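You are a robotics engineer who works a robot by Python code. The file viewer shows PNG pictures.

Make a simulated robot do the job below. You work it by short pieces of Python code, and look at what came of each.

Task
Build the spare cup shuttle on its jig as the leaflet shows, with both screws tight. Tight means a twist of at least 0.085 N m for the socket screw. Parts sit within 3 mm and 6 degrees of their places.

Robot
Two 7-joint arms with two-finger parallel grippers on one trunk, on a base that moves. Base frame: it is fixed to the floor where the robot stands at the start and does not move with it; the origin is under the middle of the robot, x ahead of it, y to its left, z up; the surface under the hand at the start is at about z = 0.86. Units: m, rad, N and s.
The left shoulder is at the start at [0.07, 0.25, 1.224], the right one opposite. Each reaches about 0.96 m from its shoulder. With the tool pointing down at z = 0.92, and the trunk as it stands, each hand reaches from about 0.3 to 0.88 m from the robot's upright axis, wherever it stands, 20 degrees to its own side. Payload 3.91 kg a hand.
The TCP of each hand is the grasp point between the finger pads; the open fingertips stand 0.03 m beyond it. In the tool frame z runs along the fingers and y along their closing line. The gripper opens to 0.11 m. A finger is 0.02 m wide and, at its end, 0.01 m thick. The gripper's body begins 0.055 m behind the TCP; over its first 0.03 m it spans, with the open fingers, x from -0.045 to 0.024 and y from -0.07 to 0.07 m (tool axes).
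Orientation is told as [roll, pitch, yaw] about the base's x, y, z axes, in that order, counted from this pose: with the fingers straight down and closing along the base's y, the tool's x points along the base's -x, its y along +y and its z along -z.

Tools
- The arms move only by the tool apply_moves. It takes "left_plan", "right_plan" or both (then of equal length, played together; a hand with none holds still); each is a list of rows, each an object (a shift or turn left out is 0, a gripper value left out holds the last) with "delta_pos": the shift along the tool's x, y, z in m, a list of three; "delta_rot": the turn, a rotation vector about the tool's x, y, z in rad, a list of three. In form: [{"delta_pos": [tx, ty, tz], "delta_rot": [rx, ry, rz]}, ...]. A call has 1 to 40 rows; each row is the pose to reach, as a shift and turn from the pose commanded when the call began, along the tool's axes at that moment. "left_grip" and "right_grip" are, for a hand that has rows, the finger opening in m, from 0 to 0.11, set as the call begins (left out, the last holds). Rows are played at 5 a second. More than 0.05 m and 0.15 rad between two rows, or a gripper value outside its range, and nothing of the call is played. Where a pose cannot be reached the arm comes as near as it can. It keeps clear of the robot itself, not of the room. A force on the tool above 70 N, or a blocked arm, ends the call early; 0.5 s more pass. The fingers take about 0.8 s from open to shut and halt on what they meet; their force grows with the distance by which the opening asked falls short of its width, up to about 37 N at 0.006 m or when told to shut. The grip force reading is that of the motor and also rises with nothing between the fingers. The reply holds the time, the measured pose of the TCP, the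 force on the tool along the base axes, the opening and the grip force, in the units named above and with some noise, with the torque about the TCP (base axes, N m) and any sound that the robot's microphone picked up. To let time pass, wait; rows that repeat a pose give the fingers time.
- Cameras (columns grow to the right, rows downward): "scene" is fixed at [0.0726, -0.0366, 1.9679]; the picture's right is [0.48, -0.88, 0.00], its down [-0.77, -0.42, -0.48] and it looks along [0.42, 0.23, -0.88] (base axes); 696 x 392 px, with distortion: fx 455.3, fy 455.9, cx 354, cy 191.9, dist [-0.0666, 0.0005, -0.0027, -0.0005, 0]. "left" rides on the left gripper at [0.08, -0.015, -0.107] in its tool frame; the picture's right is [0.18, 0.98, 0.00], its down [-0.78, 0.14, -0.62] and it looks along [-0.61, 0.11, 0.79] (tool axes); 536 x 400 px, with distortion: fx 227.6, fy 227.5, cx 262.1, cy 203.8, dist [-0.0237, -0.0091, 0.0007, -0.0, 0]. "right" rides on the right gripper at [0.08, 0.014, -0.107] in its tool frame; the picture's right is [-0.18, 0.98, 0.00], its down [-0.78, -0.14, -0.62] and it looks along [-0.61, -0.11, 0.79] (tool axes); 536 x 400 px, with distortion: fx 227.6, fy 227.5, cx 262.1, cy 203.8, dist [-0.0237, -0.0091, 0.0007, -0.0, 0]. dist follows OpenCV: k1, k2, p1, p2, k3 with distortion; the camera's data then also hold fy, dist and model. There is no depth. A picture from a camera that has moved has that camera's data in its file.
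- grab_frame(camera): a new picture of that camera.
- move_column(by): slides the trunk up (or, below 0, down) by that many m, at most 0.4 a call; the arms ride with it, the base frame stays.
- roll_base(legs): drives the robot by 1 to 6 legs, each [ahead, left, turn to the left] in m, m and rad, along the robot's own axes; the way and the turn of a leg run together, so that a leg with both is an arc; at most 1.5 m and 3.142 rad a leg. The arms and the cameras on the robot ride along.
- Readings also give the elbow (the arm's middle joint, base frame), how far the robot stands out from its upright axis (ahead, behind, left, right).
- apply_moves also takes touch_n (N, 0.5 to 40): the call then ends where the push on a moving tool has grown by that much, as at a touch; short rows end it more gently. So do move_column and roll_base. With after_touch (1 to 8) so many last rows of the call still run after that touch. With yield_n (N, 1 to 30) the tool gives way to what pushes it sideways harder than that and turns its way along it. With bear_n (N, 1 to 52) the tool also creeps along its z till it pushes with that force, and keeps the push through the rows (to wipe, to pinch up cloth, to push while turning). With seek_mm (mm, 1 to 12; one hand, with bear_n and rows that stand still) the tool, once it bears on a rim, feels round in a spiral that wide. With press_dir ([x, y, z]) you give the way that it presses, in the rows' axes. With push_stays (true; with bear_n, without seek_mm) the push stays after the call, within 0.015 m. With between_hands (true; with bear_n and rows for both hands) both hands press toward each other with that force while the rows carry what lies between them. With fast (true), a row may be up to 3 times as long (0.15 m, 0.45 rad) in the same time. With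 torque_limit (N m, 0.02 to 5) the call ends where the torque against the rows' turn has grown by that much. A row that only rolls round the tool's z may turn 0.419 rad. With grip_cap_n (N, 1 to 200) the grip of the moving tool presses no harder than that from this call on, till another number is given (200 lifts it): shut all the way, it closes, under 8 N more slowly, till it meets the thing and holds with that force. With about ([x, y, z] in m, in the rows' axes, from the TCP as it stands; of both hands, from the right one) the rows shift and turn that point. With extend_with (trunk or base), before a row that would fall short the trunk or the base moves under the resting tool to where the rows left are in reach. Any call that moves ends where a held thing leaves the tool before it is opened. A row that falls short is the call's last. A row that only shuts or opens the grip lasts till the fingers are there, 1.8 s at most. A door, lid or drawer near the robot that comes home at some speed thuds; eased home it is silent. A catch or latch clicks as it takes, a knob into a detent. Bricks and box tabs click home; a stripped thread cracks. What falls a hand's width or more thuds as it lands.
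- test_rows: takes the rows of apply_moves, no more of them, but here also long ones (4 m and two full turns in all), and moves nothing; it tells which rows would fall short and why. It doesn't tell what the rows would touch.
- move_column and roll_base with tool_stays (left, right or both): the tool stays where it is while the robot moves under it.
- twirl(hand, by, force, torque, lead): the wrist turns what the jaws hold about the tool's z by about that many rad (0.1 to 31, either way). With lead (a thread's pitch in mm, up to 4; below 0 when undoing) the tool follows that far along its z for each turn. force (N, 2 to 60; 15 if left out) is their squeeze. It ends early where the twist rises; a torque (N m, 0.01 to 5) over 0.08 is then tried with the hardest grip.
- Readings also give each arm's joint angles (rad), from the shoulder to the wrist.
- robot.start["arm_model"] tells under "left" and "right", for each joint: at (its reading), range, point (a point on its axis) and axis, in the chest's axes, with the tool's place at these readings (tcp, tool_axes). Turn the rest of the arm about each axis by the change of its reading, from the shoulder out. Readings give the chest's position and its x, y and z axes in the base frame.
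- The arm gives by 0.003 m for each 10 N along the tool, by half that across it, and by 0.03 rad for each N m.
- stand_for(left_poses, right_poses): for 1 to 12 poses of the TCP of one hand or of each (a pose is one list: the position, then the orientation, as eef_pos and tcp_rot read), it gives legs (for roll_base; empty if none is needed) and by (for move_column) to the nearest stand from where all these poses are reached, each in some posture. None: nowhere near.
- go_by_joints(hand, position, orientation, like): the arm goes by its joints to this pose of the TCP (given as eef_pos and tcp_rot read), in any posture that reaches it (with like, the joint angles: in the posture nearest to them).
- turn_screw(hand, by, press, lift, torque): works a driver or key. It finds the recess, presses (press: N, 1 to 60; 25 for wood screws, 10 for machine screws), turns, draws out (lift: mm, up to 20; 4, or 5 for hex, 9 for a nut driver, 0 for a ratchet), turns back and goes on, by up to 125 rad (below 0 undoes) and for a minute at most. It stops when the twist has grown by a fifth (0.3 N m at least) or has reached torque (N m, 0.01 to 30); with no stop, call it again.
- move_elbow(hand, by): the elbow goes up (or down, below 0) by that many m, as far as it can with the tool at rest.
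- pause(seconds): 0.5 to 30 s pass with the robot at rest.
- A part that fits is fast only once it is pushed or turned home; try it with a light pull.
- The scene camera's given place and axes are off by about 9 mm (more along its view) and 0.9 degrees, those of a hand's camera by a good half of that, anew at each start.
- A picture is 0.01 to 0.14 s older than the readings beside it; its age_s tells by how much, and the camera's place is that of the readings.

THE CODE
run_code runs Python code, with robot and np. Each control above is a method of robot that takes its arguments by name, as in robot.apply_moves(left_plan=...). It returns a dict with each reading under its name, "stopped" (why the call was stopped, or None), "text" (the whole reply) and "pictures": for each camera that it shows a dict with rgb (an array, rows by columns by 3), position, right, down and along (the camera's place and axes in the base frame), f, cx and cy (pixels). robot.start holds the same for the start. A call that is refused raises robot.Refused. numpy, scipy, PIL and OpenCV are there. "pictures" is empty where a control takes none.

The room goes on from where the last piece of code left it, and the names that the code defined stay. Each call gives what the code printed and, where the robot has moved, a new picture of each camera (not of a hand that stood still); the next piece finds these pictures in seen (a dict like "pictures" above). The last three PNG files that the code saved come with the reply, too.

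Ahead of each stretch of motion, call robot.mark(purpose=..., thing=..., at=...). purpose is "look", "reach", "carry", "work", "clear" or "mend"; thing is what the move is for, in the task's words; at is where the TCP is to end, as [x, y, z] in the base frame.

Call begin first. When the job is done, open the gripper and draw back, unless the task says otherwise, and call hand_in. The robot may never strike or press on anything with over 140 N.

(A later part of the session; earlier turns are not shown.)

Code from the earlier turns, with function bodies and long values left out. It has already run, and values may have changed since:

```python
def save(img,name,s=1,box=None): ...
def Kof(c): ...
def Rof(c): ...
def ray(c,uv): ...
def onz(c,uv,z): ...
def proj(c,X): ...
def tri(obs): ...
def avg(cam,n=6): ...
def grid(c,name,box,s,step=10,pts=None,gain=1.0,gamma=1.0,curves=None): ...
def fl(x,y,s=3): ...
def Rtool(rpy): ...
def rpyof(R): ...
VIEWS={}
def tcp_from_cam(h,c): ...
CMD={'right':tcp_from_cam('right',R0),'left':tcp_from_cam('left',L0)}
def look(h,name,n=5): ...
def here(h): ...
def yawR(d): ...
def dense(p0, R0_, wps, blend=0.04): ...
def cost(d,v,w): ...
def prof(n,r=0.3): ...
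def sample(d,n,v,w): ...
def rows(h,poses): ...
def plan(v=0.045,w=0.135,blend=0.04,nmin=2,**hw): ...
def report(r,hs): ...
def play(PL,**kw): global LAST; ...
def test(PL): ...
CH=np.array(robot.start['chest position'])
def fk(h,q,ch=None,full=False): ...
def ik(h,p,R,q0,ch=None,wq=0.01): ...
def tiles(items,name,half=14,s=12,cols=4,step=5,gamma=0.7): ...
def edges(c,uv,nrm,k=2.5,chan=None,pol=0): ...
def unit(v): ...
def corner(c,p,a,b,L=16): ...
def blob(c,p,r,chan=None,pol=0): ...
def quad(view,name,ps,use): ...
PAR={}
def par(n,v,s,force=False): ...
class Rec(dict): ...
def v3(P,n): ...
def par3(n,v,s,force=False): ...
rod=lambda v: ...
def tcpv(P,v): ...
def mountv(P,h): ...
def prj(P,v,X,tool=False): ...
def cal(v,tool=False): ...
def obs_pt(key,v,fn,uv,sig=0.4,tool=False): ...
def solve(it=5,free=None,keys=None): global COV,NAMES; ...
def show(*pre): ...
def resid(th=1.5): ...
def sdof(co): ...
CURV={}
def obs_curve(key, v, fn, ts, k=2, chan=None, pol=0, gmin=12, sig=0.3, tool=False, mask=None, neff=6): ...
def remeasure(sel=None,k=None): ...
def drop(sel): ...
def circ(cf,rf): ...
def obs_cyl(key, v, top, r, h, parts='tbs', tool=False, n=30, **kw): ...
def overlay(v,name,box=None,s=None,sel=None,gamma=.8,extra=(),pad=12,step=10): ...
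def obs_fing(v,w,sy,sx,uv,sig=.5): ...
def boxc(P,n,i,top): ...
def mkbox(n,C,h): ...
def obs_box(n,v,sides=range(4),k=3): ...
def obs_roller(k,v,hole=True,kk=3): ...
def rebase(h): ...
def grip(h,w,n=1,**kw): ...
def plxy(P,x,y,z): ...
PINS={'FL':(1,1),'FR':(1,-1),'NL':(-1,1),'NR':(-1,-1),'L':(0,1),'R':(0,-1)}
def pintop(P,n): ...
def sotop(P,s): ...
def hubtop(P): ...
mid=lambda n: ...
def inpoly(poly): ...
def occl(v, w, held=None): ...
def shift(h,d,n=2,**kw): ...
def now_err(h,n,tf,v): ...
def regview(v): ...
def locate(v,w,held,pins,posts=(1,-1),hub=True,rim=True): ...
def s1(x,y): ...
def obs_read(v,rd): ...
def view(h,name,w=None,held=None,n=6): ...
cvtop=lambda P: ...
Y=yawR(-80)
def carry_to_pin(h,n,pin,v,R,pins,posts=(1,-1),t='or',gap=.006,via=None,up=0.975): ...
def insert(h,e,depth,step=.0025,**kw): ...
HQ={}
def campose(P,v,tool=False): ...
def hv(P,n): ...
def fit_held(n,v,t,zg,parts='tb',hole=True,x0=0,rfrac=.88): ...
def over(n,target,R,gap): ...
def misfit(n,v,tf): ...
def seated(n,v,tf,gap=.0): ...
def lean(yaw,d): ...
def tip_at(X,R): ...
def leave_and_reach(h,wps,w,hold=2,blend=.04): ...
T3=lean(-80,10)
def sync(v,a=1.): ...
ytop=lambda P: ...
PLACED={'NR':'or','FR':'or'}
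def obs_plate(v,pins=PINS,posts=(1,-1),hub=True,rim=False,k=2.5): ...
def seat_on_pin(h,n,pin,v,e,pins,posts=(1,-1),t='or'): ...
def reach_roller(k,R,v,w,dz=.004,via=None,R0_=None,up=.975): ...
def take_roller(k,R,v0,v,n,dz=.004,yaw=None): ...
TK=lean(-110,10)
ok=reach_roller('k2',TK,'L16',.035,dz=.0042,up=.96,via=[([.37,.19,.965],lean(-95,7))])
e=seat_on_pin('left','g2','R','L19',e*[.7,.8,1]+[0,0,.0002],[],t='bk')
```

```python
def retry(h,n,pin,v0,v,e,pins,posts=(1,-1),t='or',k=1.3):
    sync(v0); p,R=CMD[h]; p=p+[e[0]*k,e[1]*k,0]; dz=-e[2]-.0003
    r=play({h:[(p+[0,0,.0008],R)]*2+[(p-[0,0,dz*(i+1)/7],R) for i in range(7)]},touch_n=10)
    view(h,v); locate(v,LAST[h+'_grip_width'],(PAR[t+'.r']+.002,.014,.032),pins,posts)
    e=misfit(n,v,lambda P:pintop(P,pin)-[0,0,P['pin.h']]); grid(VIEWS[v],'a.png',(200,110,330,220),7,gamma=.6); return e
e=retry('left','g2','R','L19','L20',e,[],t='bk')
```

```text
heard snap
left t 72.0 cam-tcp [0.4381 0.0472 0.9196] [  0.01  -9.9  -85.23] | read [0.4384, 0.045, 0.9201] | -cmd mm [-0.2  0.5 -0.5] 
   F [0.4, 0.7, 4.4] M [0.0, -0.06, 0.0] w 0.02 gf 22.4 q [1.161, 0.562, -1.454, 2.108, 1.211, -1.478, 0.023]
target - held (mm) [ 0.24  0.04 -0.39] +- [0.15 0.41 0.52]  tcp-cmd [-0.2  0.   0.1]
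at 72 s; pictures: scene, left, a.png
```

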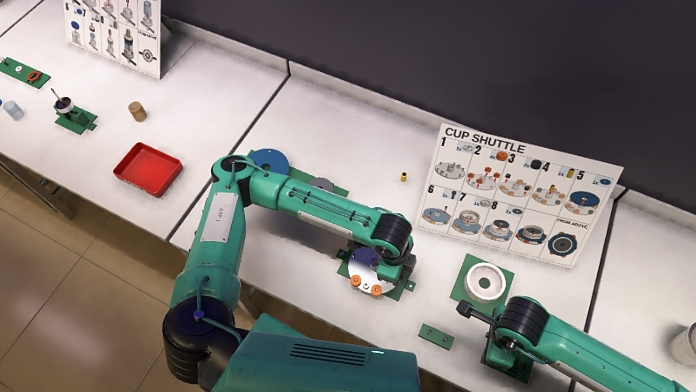

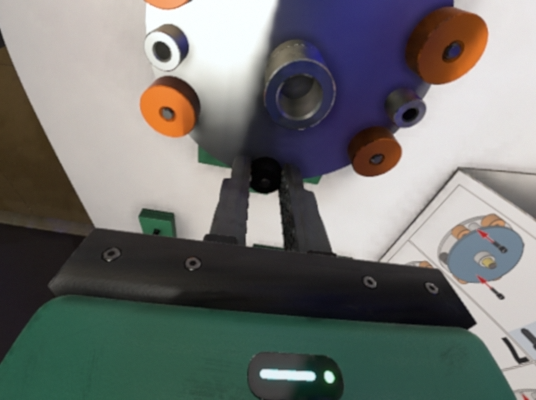

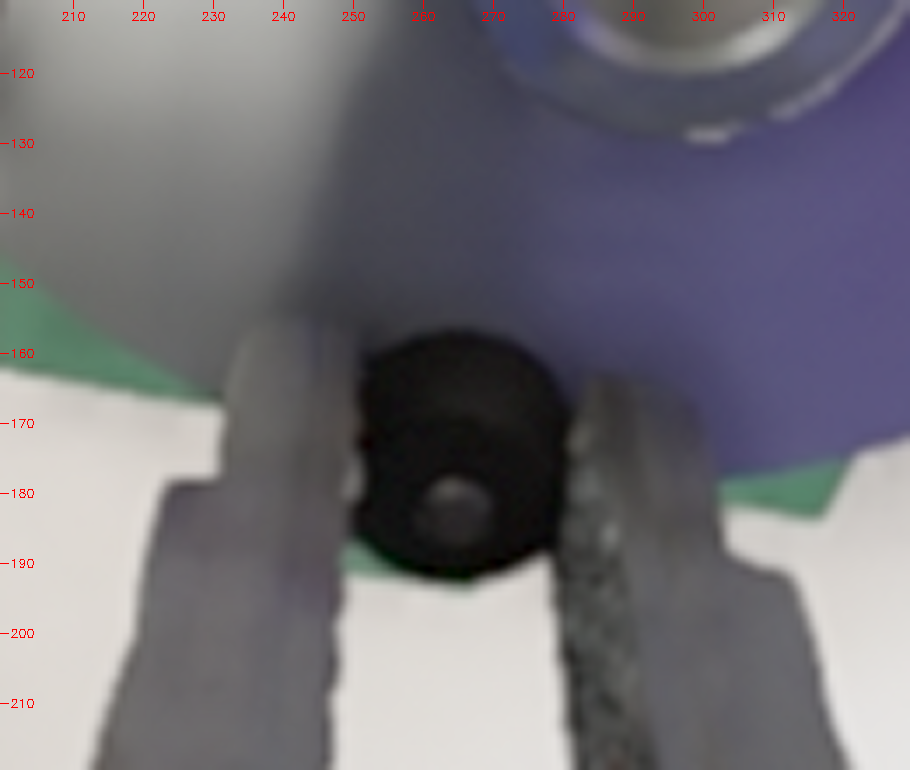

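```python
print(LAST['text'][-300:])
robot.mark(purpose='work',thing='black roller (light pull)',at=(CMD['left'][0]+[0,0,.002]).tolist())
p,R=CMD['left']
r=play({'left':[(p+[0,0,.001],R)]+[(p+[0,0,.002],R)]*3})
view('left','L21'); locate('L21',.02,(.012,.014,.032),[]); e=misfit('g2','L21',lambda P:pintop(P,'R')-[0,0,P['pin.h']])
# heights of the placed orange rollers
for n in PLACED: par('on'+n+'.z',0,.002)
for v in['L18','L19','L20','L21','L14','L15','L10','L11']:
    for n,t in PLACED.items():
        if (v,('on'+n,'t')) in CURV:
            obs_cyl('on'+n,v,lambda P,n=n,t=t:pintop(P,n)+v3(P,'on'+n)+[0,0,P[t+'.h']-P['pin.h']],lambda P,t=t:P[t+'.r'],lambda P,t=t:P[t+'.h'],'tb',k=1.5,gmin=15,neff=4)
solve(2); show(*['on'+n for n in PLACED],'or','bk')
```

```text
ut the tool's z of: [3.142, -3.316]
trunk travel left (down, up): [-0.658, 0.282]
robot x, y, heading: [0.0008, -0.0006, -0.002]
stands out: [0.495, 0.29, 0.516, 0.638]
chest position: [0.0045, -0.0002, 1.2227]
chest axes: [[1.0, 0.0, -0.0033], [0.0, 1.0, 0.0005], [0.0033, -0.0005, 1.0]]
heard: snap
left t 72.9 cam-tcp [0.4383 0.0474 0.9197] [ -0.04  -9.88 -85.21] | read [0.4386, 0.0452, 0.9201] | -cmd mm [ 0.1  0.8 -2.4] 
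   F [-1.0, -0.2, -1.4] M [0.0, -0.04, 0.03] w 0.02 gf 22.2 q [1.161, 0.564, -1.454, 2.107, 1.213, -1.478, 0.023]
target - held (mm) [ 0.16  0.01 -0.41] +- [0.15 0.41 0.51]  tcp-cmd [-0.1  0.1 -1.9]
onNR .x=0.04(0.06) .y=0.10(0.08) .z=0.52(0.13)
onFR .x=-0.09(0.10) .y=-0.17(0.09) .z=0.65(0.16)
onFL .x=-0.29(0.10) .y=-0.15(0.05) .z=0.66(0.16)
onNL .x=0.14(0.17) .y=-0.24(0.11) .z=0.26(0.57)
or .h=12.71(0.09) .r=13.35(0.03)
bk .h=12.96(0.29) .r=10.10(0.09)
at 73 s; pictures: scene
```

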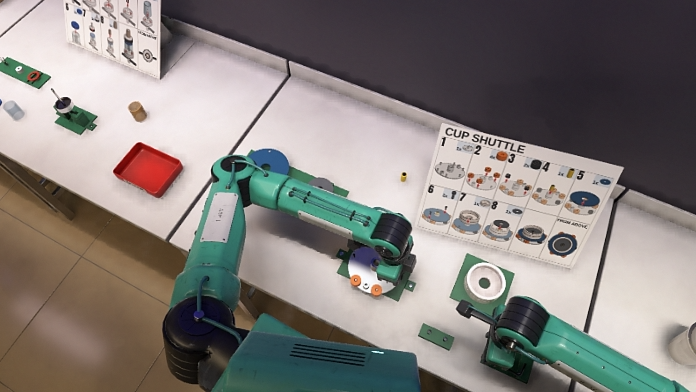

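```python
seated('g2','L20',lambda P:pintop(P,'R')-[0,0,P['pin.h']],.0); PLACED['R']='bk'
_op=obs_plate
def obs_plate(v,pins=PINS,posts=(1,-1),hub=True,rim=False,k=2.5):
    _op(v,pins,posts,hub,rim,k)
    for n,t in PLACED.items():
        par('on'+n+'.z',0,.002)
        obs_cyl('on'+n,v,lambda P,n=n,t=t:pintop(P,n)+v3(P,'on'+n)+[0,0,P[t+'.h']-P['pin.h']],lambda P,t=t:P[t+'.r'],lambda P,t=t:P[t+'.h'],'tb',k=k,gmin=15,neff=4)
if reach_roller('k1',Y,'L22',.034,dz=.0035,up=.965,via=[([.39,.36,.975],Y)]) and take_roller('k1',Y,'L22','L23','g1',dz=.0035):
    e=carry_to_pin('left','g1','L','L24',Y,[],t='bk',up=.962,via=[([.39,.36,.97],Y)])
    if e is not None: overlay('L24','a.png',(120,60,440,260))
```

```text
left t 78.7 cam-tcp [0.2969 0.5556 0.9081] [ -0.22  -0.15 -80.08] | read [0.2975, 0.5545, 0.9085] | -cmd mm [ 0.1 -1.1 -2.1] 
   F [0.1, 0.1, -0.6] M [-0.02, -0.04, 0.0] w 0.034 gf 0.1 q [1.054, 1.887, -1.553, 2.162, 1.435, -1.091, -1.087]
tcp-cmd [ 0.0627 -1.0176 -2.0672]
k1 .x=296.74(0.30) .y=556.75(0.36)
left t 79.7 cam-tcp [0.2958 0.5567 0.8924] [ -0.27  -0.24 -80.01] | read [0.297, 0.5549, 0.8922] | -cmd mm [-0.9 -0.   0.2] 
   F [-0.6, -0.6, -0.1] M [0.02, 0.0, -0.04] w 0.034 gf 0.0 q [1.033, 1.866, -1.58, 2.145, 1.408, -1.049, -1.075]
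left t 80.4 cam-tcp [0.2958 0.5574 0.8908] [ -0.03  -0.23 -80.  ] | read [0.2971, 0.5574, 0.8921] | -cmd mm [-0.9  0.7 -1.4] 
   F [0.2, 0.2, 0.0] M [-0.01, 0.03, 0.0] w 0.0199 gf 14.7 q [1.033, 1.868, -1.581, 2.143, 1.407, -1.044, -1.075]
[-0.0004  0.0001  0.0294]
left t 84.5 cam-tcp [0.4318 0.1646 0.9383] [ -0.02  -0.22 -80.02] | read [0.4323, 0.1647, 0.9365] | -cmd mm [-1.1 -0.3  1. ] 
   F [-0.2, -0.3, 0.0] M [-0.03, -0.03, -0.01] w 0.0195 gf 21.5 q [1.18, 0.808, -1.414, 2.217, 1.279, -1.623, -0.016]
target - held (mm) [ 0.73 -0.46 -6.4 ] +- [0.18 0.32 0.49]  tcp-cmd [-0.7  0.5  0.3]
at 85 s; pictures: scene, left, c.png, b.png, a.png
```

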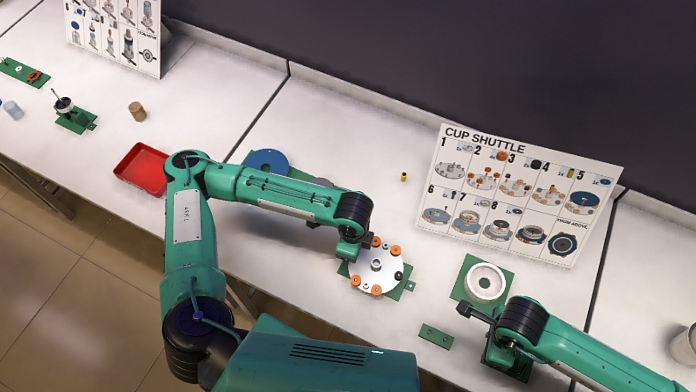

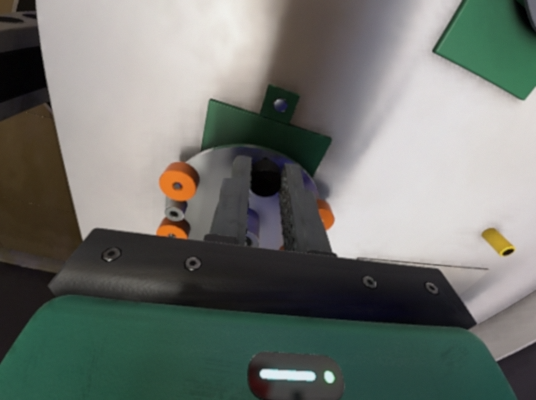

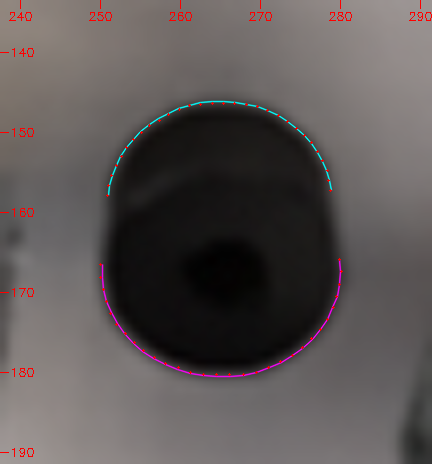

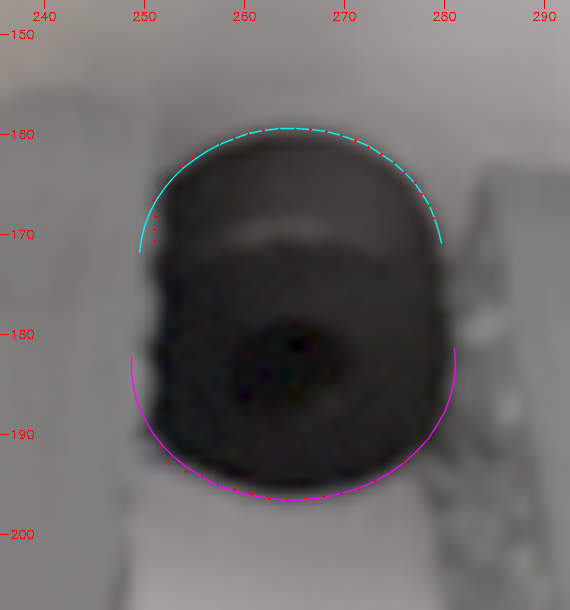

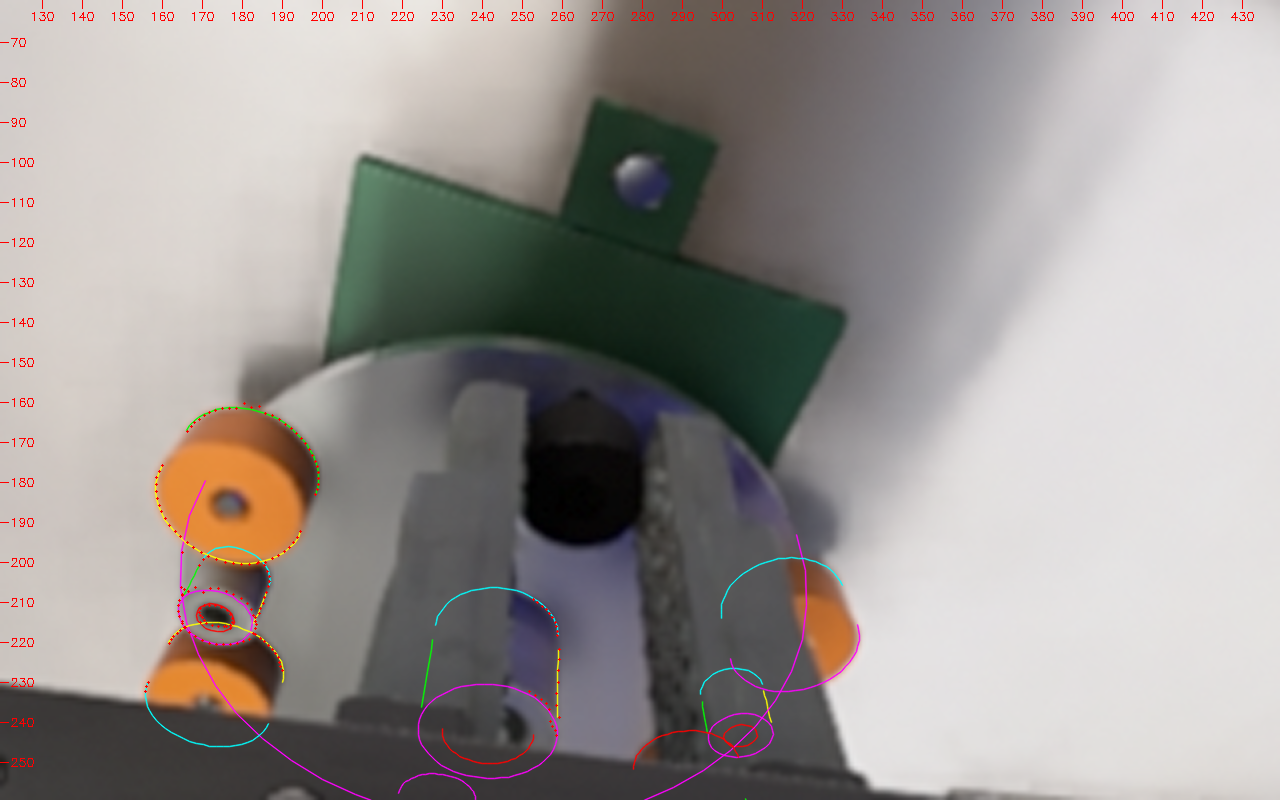

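```python
cS=cal('S0'); mkbox('jg',onz(cS,[(353.3,239),(413.3,266),(397.5,301.7),(335.8,272.3)],PAR['tz']+.002),.003)
def obs_jig(v,k=2.5): obs_box('jg',v,k=k)
for v in['S0','L0','L10','L11','L14','L15','L24','L18','L4','R4']: obs_jig(v,3)
solve(2); remeasure(lambda k:k[1][0]=='jg',k=1.5); solve(2); show('jg')
e=misfit('g1','L24',lambda P:pintop(P,'L'))
_loc=locate
def locate(v,w,held,pins,posts=(1,-1),hub=True,rim=True):
    regview(v); occl(v,w,held); obs_jig(v,3); _loc(v,w,held,pins,posts,hub,rim)
e=seat_on_pin('left','g1','L','L25',e*[.55,.8,1]-[0,0,.0005],[],t='bk')
```

```text
jg .x=435.63(0.17) .y=103.84(0.34) .hx=49.71(0.13) .hy=84.66(0.15) .a=48.30(0.97) .h=4.82(0.32)
target - held (mm) [ 0.76 -0.84 -6.82] +- [0.17 0.29 0.46]  tcp-cmd [-0.7  0.8  0.5]
heard snap
left t 86.7 cam-tcp [0.4316 0.1658 0.9179] [ -0.11  -0.2  -79.99] | read [0.4318, 0.164, 0.9184] | -cmd mm [-1.7  1.6  0.9] 
   F [0.3, 0.8, 2.7] M [0.03, 0.02, 0.03] w 0.0195 gf 22.0 q [1.148, 0.803, -1.435, 2.201, 1.234, -1.597, -0.024]
target - held (mm) [ 0.52 -0.32 -0.3 ] +- [0.17 0.29 0.46]  tcp-cmd [-0.9  1.   1.1]
at 87 s; pictures: scene, left, a.png
```

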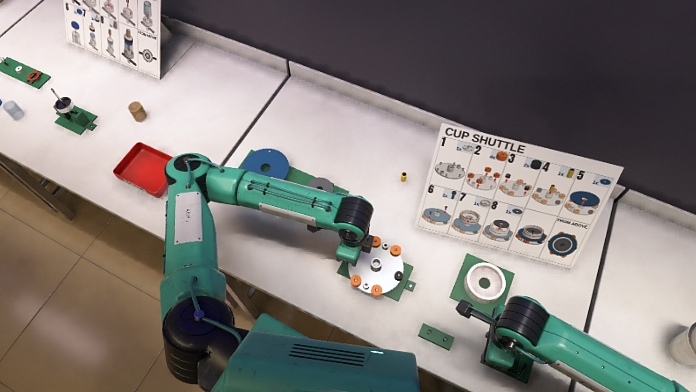

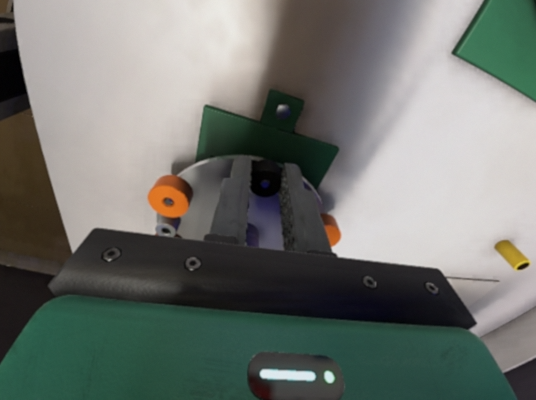

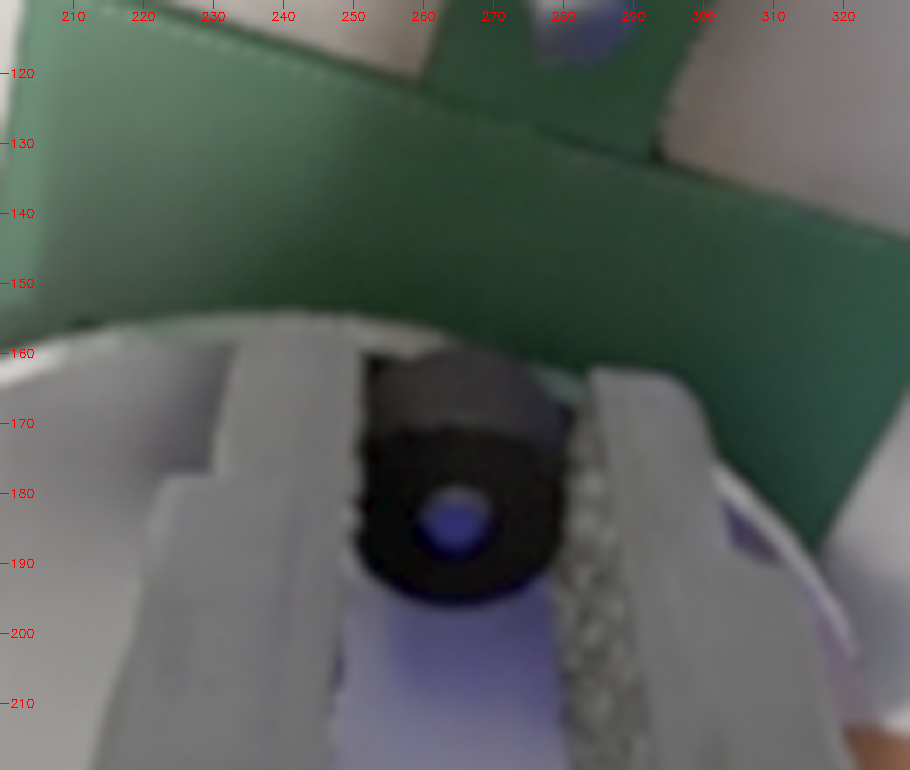

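```python
robot.mark(purpose='work',thing='black roller (light pull)',at=(CMD['left'][0]+[0,0,.003]).tolist())
p,R=CMD['left']
r=play({'left':[(p+[0,0,.0015],R)]+[(p+[0,0,.0028],R)]*3})
view('left','L26'); locate('L26',.02,(.012,.014,.032),[]); e=misfit('g1','L26',lambda P:pintop(P,'L')-[0,0,P['pin.h']])
PLACED['L']='bk'
par('bore.d',.022,.006); par('bore.r',.0079,.001)
its=[]
for v in['R4','R5','L4','L5','L18','L19']:
    t=np.linspace(0,6.3,40)
    cur=[prj(PAR,v,circ(lambda P:hubtop(P)-[0,0,d],lambda P:.0079)(PAR,t)) for d in(.018,.022,.026)]
    its.append((VIEWS[v],prj(PAR,v,hubtop(PAR))[0],dict(curves=cur,pts=None,gamma=1)))
tiles(its,'a.png',half=26,s=9,cols=3,step=10)
```

```text
left t 88.0 cam-tcp [0.4318 0.1649 0.9186] [ -0.13   0.11 -80.05] | read [0.4341, 0.1636, 0.9191] | -cmd mm [-1.5  0.6 -1.2] 
   F [0.6, 1.4, -1.4] M [0.04, -0.04, 0.01] w 0.0195 gf 21.7 q [1.161, 0.799, -1.445, 2.197, 1.237, -1.597, -0.019]
target - held (mm) [ 0.12  0.06 -0.64] +- [0.17 0.29 0.46]  tcp-cmd [-0.5  0.5 -1.4]
at 88 s; pictures: scene, a.png
```

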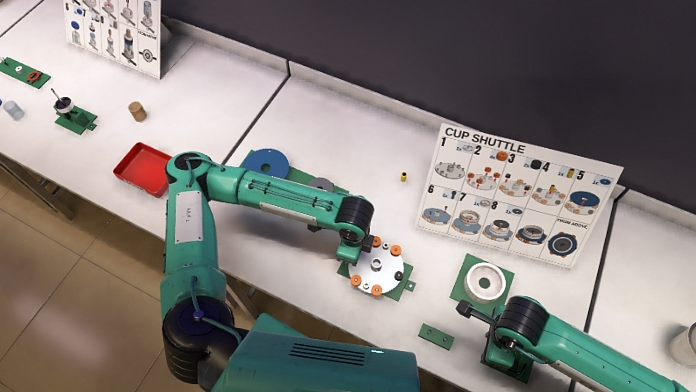

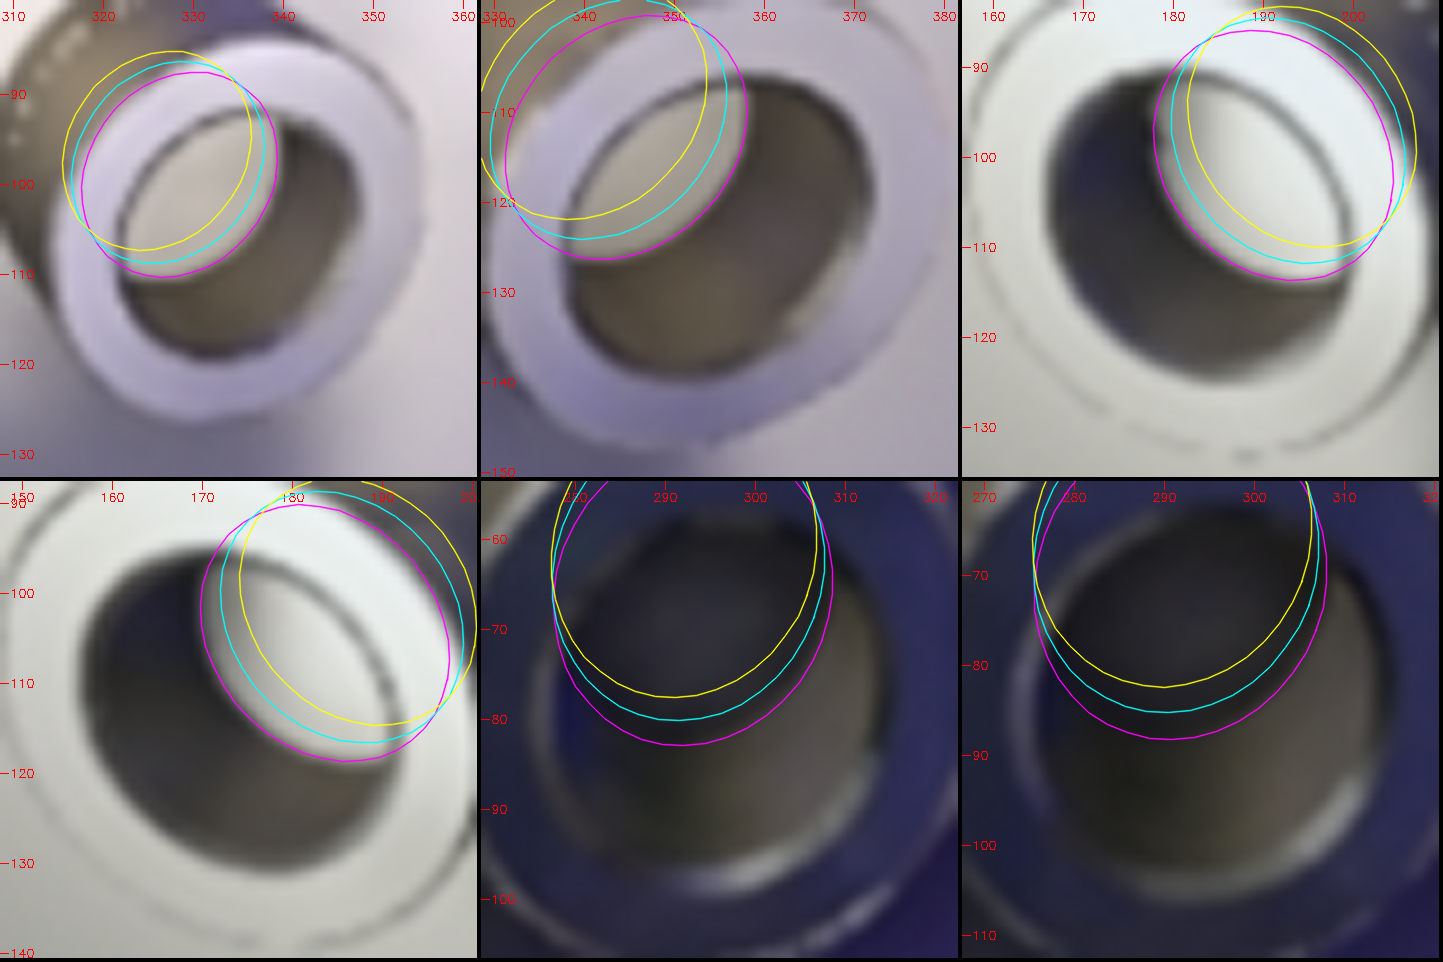

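```python
for v in['L10','L11','L24','L25']: obs_cyl('y',v,ytop,lambda P:P['ye.r'],lambda P:P['ye.h'],'tbs',n=12,k=2,chan=(0,0,1))
solve(2); show('y','ye','tz','f')
tg=tip_at([PAR['y.x'],PAR['y.y'],PAR['tz']+.0215],T3); print(tg)
robot.mark(purpose='reach',thing='yellow cell',at=tg.tolist())
p=CMD['left'][0]
r=leave_and_reach('left',[([p[0],p[1],.975],Y),([.60,.20,.99],T3),(tg+[-.003,.012,.07],T3),(tg+[0,.001,.02],T3)],.033)
view('left','L27'); obs_cyl('y','L27',ytop,lambda P:P['ye.r'],lambda P:P['ye.h'],'tbs',n=12,k=3); solve(2); remeasure(lambda k:k[0]=='L27',k=1.5); solve(2)
print((tcpv(PAR,'L27')[0]-CMD['left'][0])*1e3); overlay('L27','a.png',s=10)
```

```text
y .x=711.91(0.30) .y=157.58(0.37)
ye .r=7.67(0.04) .h=28.47(0.11)
tz =862.11(1.01)
f .z=26.55(1.17) .hw=9.60(0.12) .dy=0.41(0.22) .x=1.15(0.46)
[0.7111 0.1621 0.9098]
left t 91.4 cam-tcp [0.711  0.1627 0.9292] [  0.03 -10.1  -80.18] | read [0.7124, 0.1623, 0.9297] | -cmd mm [-0.1 -0.4 -0.5] 
   F [-0.2, 0.2, -0.1] M [0.01, -0.05, 0.01] w 0.0329 gf 0.0 q [1.272, 0.511, -1.332, 1.276, 1.403, -1.436, -0.672]
[ 0.9313 -0.5763  0.0735]
at 91 s; pictures: scene, left, a.png
```

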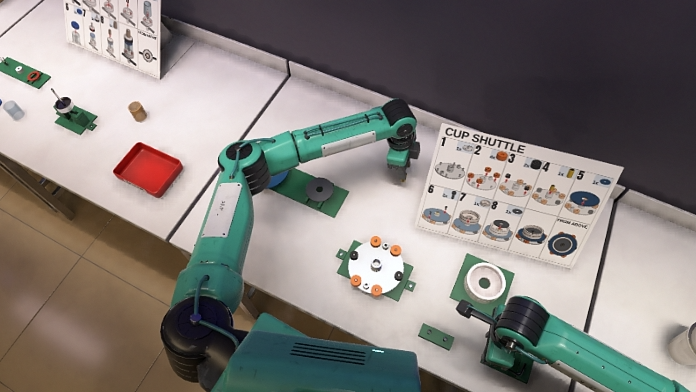

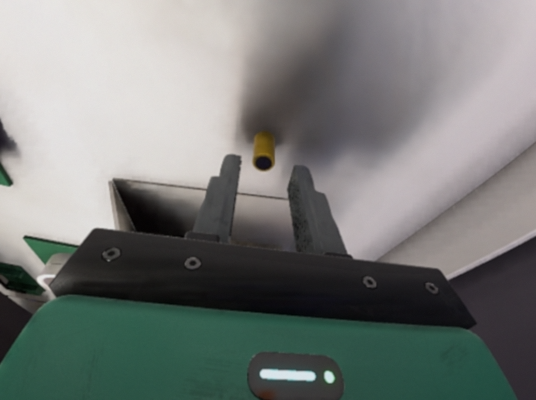

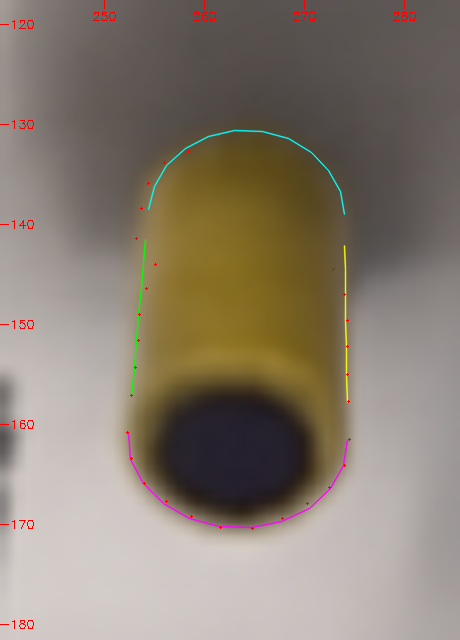

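```python
sync('L27',.5)
tg=tip_at([PAR['y.x'],PAR['y.y'],PAR['tz']+.0213],T3)
play(plan(left=[(tg,T3)],v=.012)); r=grip('left',0.0,n=2)
view('left','L28',held=(.009,.018,.05)); solve(1)
p,Rv=tcpv(PAR,'L28'); HQ['hy']=Rv.T@Y
print(fit_held('hy','L28','ye',p[2],parts='tb',x0=-.0046)); overlay('L28','b.png',sel=lambda a:a[0]=='hy',s=10,gamma=.6)
if abs(r['left_grip_width']-.0145)<.002:
    tg=over('hy',hubtop(PAR),T3,.006); p=CMD['left'][0]
    robot.mark(purpose='carry',thing='yellow cell',at=(tg-[0,0,.024]).tolist())
    PL=plan(left=[(p+[-.006,.015,.075],T3),([.58,.175,1.0],T3),(tg+[.006,.003,.028],T3),(tg,T3)],blend=.05); PL['left']+=[PL['left'][-1]]
    play(PL); view('left','L29'); locate('L29',LAST['left_grip_width'],(.012,.018,.05),[])
    e=misfit('hy','L29',hubtop)
    overlay('L29','a.png',(130,30,430,250),extra=[prj(PAR,'L29',CURV[('L28',('hy',a))]['fn'](PAR,CURV[('L28',('hy',a))]['ts']),'hy') for a in 'tb'])
```

```text
left t 92.3 cam-tcp [0.7097 0.1629 0.9081] [  0.01  -9.98 -80.07] | read [0.7114, 0.1627, 0.9096] | -cmd mm [-1.1  0.7 -1.5] 
   F [-0.6, 0.8, -0.7] M [0.0, -0.02, -0.02] w 0.0329 gf 0.1 q [1.244, 0.508, -1.337, 1.267, 1.386, -1.41, -0.679]
left t 93.7 cam-tcp [0.7101 0.1624 0.9078] [ -0.13  -9.85 -80.08] | read [0.7113, 0.1624, 0.9094] | -cmd mm [-0.7  0.1 -1.8] 
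   F [-0.5, -0.3, 0.4] M [0.01, 0.01, -0.01] w 0.0144 gf 21.0 q [1.244, 0.504, -1.337, 1.262, 1.388, -1.415, -0.679]
[-0.0056  0.0002  0.0468]
left t 96.7 cam-tcp [0.4336 0.11   0.9708] [ -0.17  -9.76 -80.13] | read [0.4352, 0.1093, 0.9702] | -cmd mm [-0.8  0.8  0.4] 
   F [0.8, 0.3, 0.8] M [0.03, -0.01, -0.01] w 0.0144 gf 21.2 q [1.199, 0.737, -1.354, 2.225, 1.321, -1.531, 0.047]
target - held (mm) [ 0.09 -0.83 -6.17] +- [0.18 0.36 0.45]  tcp-cmd [-0.1  1.1  0.6]
at 97 s; pictures: scene, left, b.png, a.png
```

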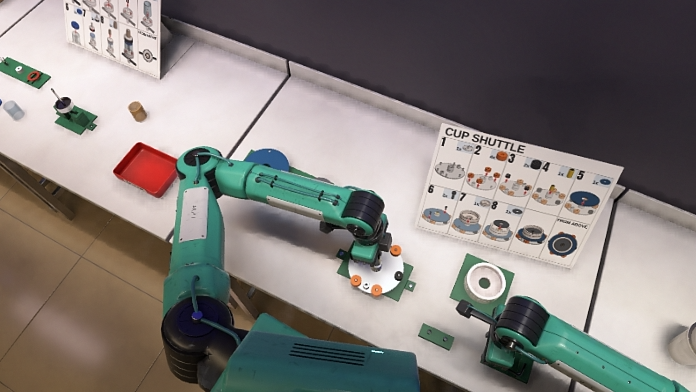

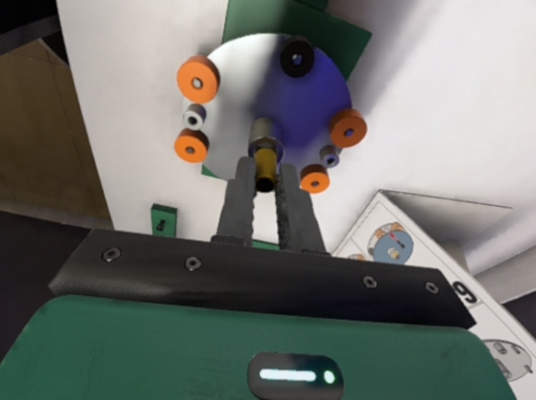

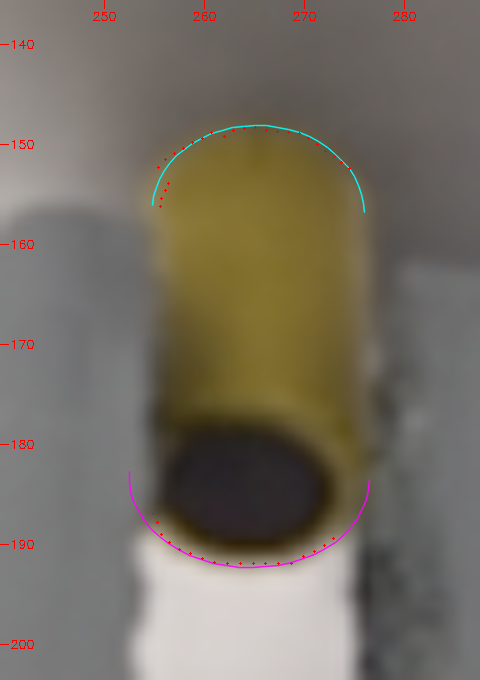

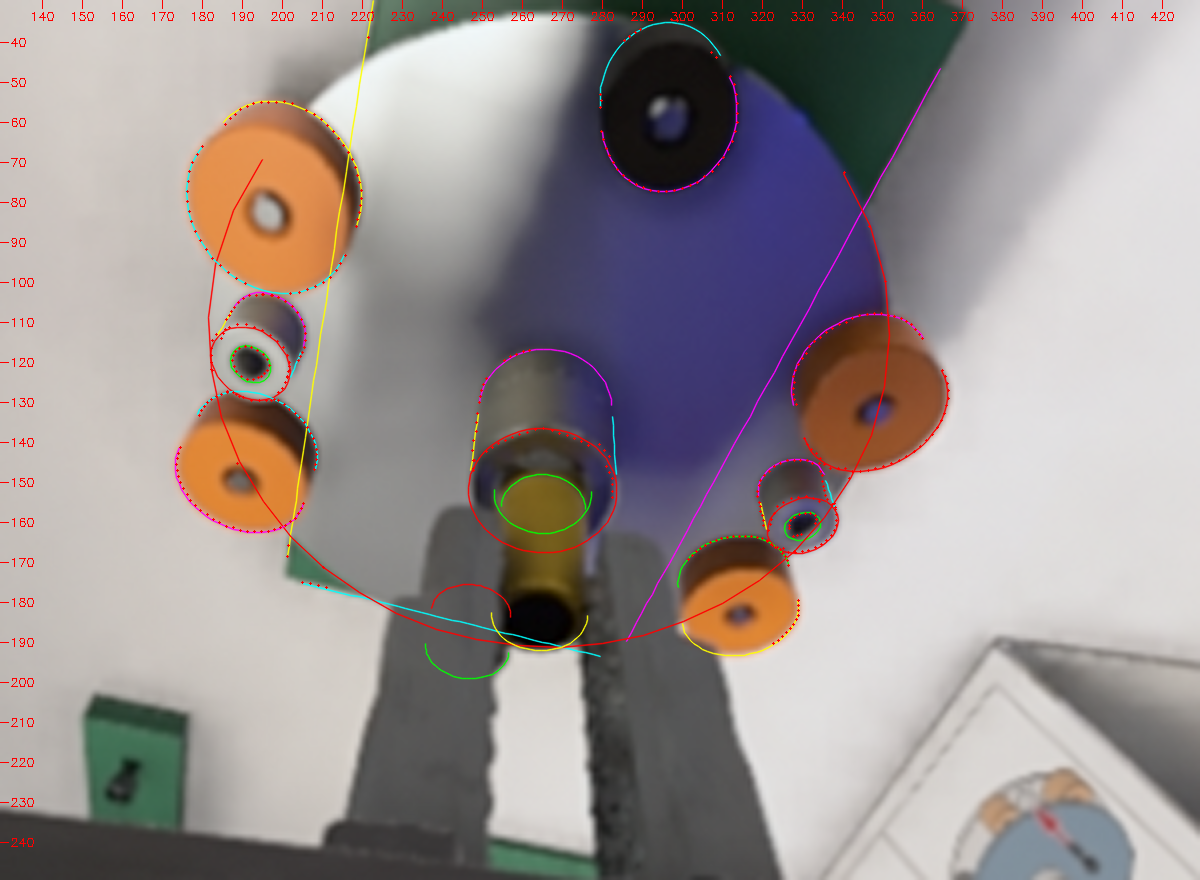

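```python
r=insert('left',e*[0,.8,1],.0187,touch_n=10)
view('left','L30'); locate('L30',LAST['left_grip_width'],(.012,.018,.05),[])
e=misfit('hy','L30',hubtop); grid(L30,'a.png',(220,110,310,210),9,gamma=.6)
```

```text
left t 99.2 cam-tcp [0.4347 0.1103 0.9467] [  0.03  -9.96 -80.15] | read [0.4345, 0.1096, 0.9473] | -cmd mm [0.3 1.8 1.1] 
   F [1.8, 0.5, 4.5] M [-0.02, -0.06, 0.02] w 0.0144 gf 21.2 q [1.159, 0.735, -1.381, 2.211, 1.264, -1.499, 0.035]
target - held (mm) [-0.01  0.   17.66] +- [0.17 0.36 0.44]  tcp-cmd [-0.1  1.1  1.6]
at 99 s; pictures: scene, left, a.png
```

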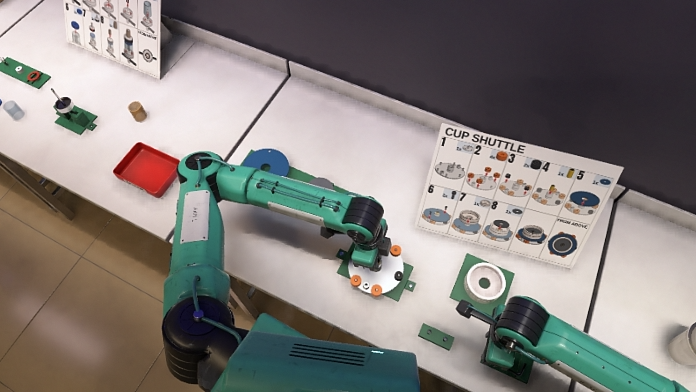

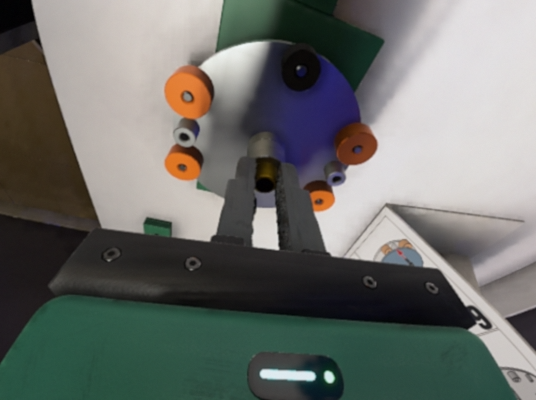

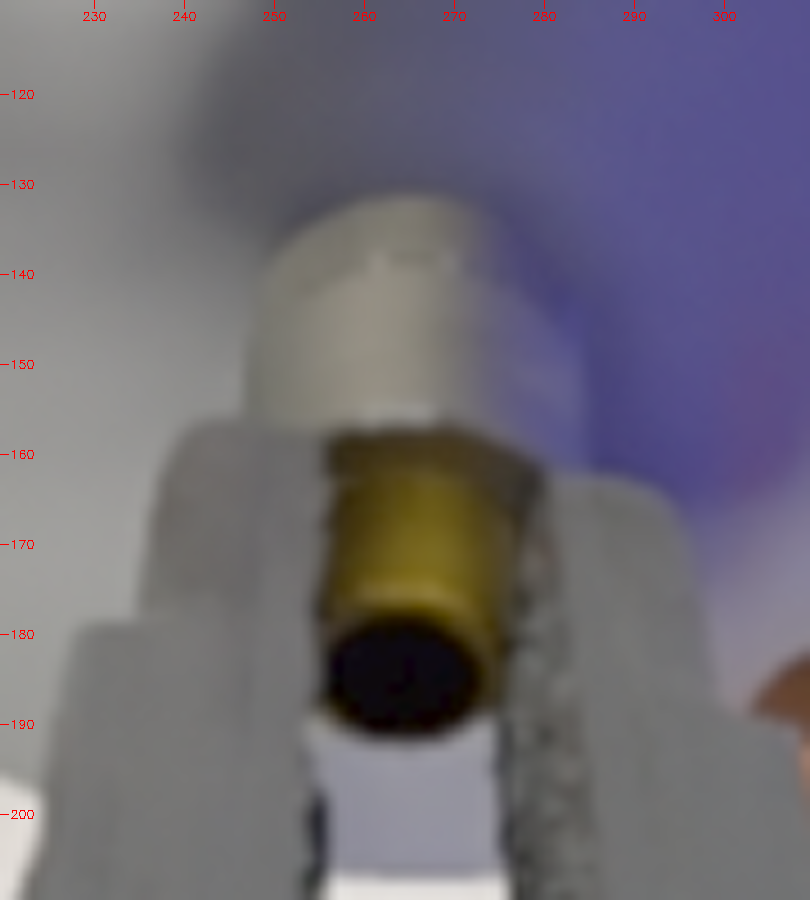

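```python
p,R=CMD['left']
robot.mark(purpose='work',thing='yellow cell (press home)',at=(p-[0,0,.001]).tolist())
r=play({'left':[(p-[0,0,.0015],R)]+[(p-[0,0,.003],R)]*2})
view('left','L31'); locate('L31',LAST['left_grip_width'],(.012,.018,.05),[])
e=misfit('hy','L31',hubtop); grid(L31,'a.png',(220,110,310,210),9,gamma=.6)
```

```text
left t 100.0 cam-tcp [0.4347 0.1103 0.9467] [  0.01  -9.95 -80.18] | read [0.4345, 0.1096, 0.9473] | -cmd mm [0.3 1.8 4.1] 
   F [-1.0, -0.9, 13.3] M [0.08, 0.07, 0.06] w 0.0144 gf 21.8 q [1.159, 0.735, -1.381, 2.21, 1.264, -1.499, 0.031]
target - held (mm) [-0.04  0.   17.75] +- [0.17 0.36 0.44]  tcp-cmd [-0.1  1.1  4.5]
at 100 s; pictures: scene, a.png
```

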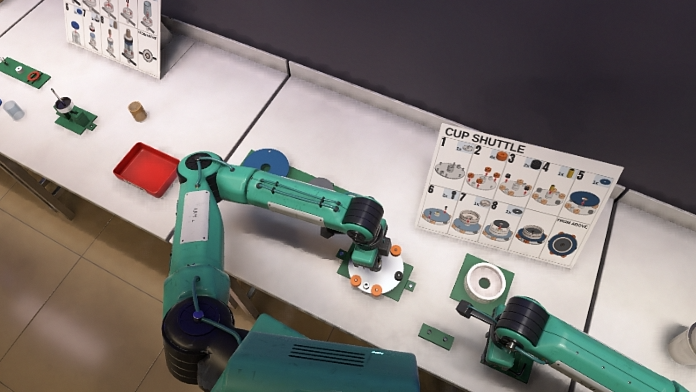

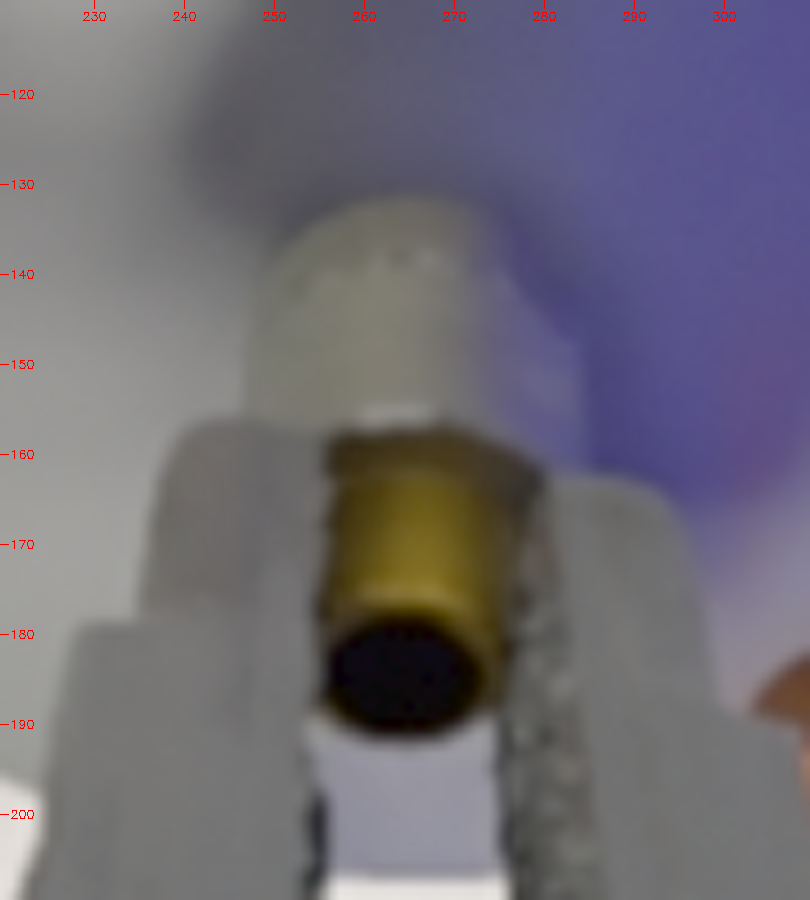

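```python
par('cv.a',np.radians(22.6),.03); par('cv.d',.057,.002); par('cv.rh',.0033,.001)
def cvhole(P,s,n='cv'): return v3(P,n)+s*P['cv.d']*np.array([np.cos(P[n+'.a']),np.sin(P[n+'.a']),0])
for v in['L0','L1','L2','L3']:
    for s in(1,-1): obs_cyl(('cvh',s),v,lambda P,s=s:cvhole(P,s),lambda P:P['cv.rh'],lambda P:0,'T',n=10,k=1.5,chan=(0,0,1),gmin=8,neff=3)
for v in['L2','L3']: obs_cyl('cvT',v,cvtop,lambda P:P['cv.r'],lambda P:0,'b',n=60,k=2,chan=(-1,0,1),gmin=4)
solve(2); show('cv','tz','f','pl','so','hub')
def two(c,a,zc,L=15,w=.056,extra=0.,below=.007):
    # poses of both hands whose inner finger edges touch the cover's lower rim (centre c, hole line at a, underside at zc)
    u=np.array([-np.sin(a),np.cos(a),0]); yaw=np.degrees(a)-90; d=np.sqrt(PAR['cv.r']**2-(w/2+.0004)**2)+extra; out={}
    for h,s in(('left',1),('right',-1)):
        R=lean(yaw,s*L); X=np.array([c[0],c[1],zc])+s*u*d
        out[h]=(X-R@[PAR['f.x']-s*.0098,0,PAR['f.z']-below],R)
    return out
A=two(v3(PAR,'cv'),PAR['cv.a'],PAR['cv.z']-PAR['cv.th']); B=two(hubtop(PAR),PAR['pl.a'],PAR['pl.z']+PAR['so.h'])
ps=lambda h:[list(map(float,np.r_[X[h][0]+[0,0,dz],rpyof(X[h][1])])) for X in(A,B) for dz in(0,.06)]
print(robot.stand_for(left_poses=ps('left'),right_poses=ps('right'))['text'])
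for sh in(.1,.14,.17,.2):
    for nm,h,(p,R) in[('A','right',A['right']),('B','right',B['right']),('A','left',A['left']),('B','left',B['left']),('s','right',(np.array([.356,-.08,.96]),Y))]:
        q,e_=ik(h,p,R,np.array(LAST[h+'_joint angles']),CH+[0,sh,0]); print(sh,nm,h,q.round(2),round(e_,3))
```

```text
cv .x=546.88(0.24) .y=509.10(0.34) .z=884.03(0.97) .r=65.70(0.10) .ri=14.07(0.09) .th=4.30(0.10) .a=396.28(2.30) .d=57.30(0.14) .rh=3.19(0.08)
tz =861.36(0.95)
f .z=27.37(1.12) .hw=9.60(0.12) .dy=0.41(0.22) .x=1.14(0.46)
pl .x=435.64(0.15) .y=103.68(0.33) .z=887.98(0.95) .a=44.47(0.56) .r=68.91(0.08)
so .d=57.49(0.06) .h=14.22(0.05) .r=7.28(0.01) .ri=3.69(0.03)
hub .h=29.19(0.08) .r=13.86(0.02) .ri=9.10(0.03)
legs: [[0.075, 0.225, 0.0], [0.0, 0.0, 0.262]]
by: 0.1
0.1 A right [ 1.29 -0.38 -1.57  0.8  -1.65  1.16 -0.81] 0.354
0.1 B right [ 1.26  0.68 -1.57  2.12 -1.84  1.27 -0.17] 0.0
0.1 A left [ 1.04  1.36 -1.32  1.74  1.62 -1.14 -0.86] 0.0
0.1 B left [ 1.1   0.69 -1.41  2.16  1.22 -1.39 -0.1 ] 0.0
0.1 s right [ 1.38  0.89 -1.63  2.44 -1.81  1.53 -0.19] 0.0
0.14 A right [ 1.3  -0.38 -1.57  0.75 -1.62  1.25 -0.86] 0.087
0.14 B right [ 1.26  0.79 -1.58  2.16 -1.82  1.25 -0.25] 0.0
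0.14 A left [ 1.04  1.32 -1.32  1.81  1.56 -1.14 -0.75] 0.0
0.14 B left [ 1.11  0.58 -1.42  2.12  1.2  -1.41 -0.04] 0.0
0.14 s right [ 1.38  1.03 -1.64  2.46 -1.81  1.5  -0.31] 0.0
0.17 A right [ 1.29 -0.32 -1.54  0.82 -1.66  1.3  -0.85] 0.0
0.17 B right [ 1.26  0.87 -1.58  2.17 -1.79  1.23 -0.31] 0.0
0.17 A left [ 1.04  1.29 -1.32  1.85  1.52 -1.15 -0.66] 0.0
0.17 B left [ 1.12  0.5  -1.43  2.08  1.18 -1.42  0.  ] 0.0
0.17 s right [ 1.38  1.13 -1.64  2.46 -1.81  1.48 -0.4 ] 0.0
0.2 A right [ 1.29 -0.23 -1.54  0.95 -1.66  1.3  -0.81] 0.0
0.2 B right [ 1.27  0.95 -1.59  2.18 -1.77  1.22 -0.38] 0.0
0.2 A left [ 1.04  1.25 -1.32  1.89  1.48 -1.16 -0.58] 0.0
0.2 B left [ 1.12  0.42 -1.44  2.03  1.17 -1.44  0.04] 0.0
0.2 s right [ 1.38  1.23 -1.64  2.46 -1.8   1.46 -0.51] 0.0
at 100 s; pictures: scene
```

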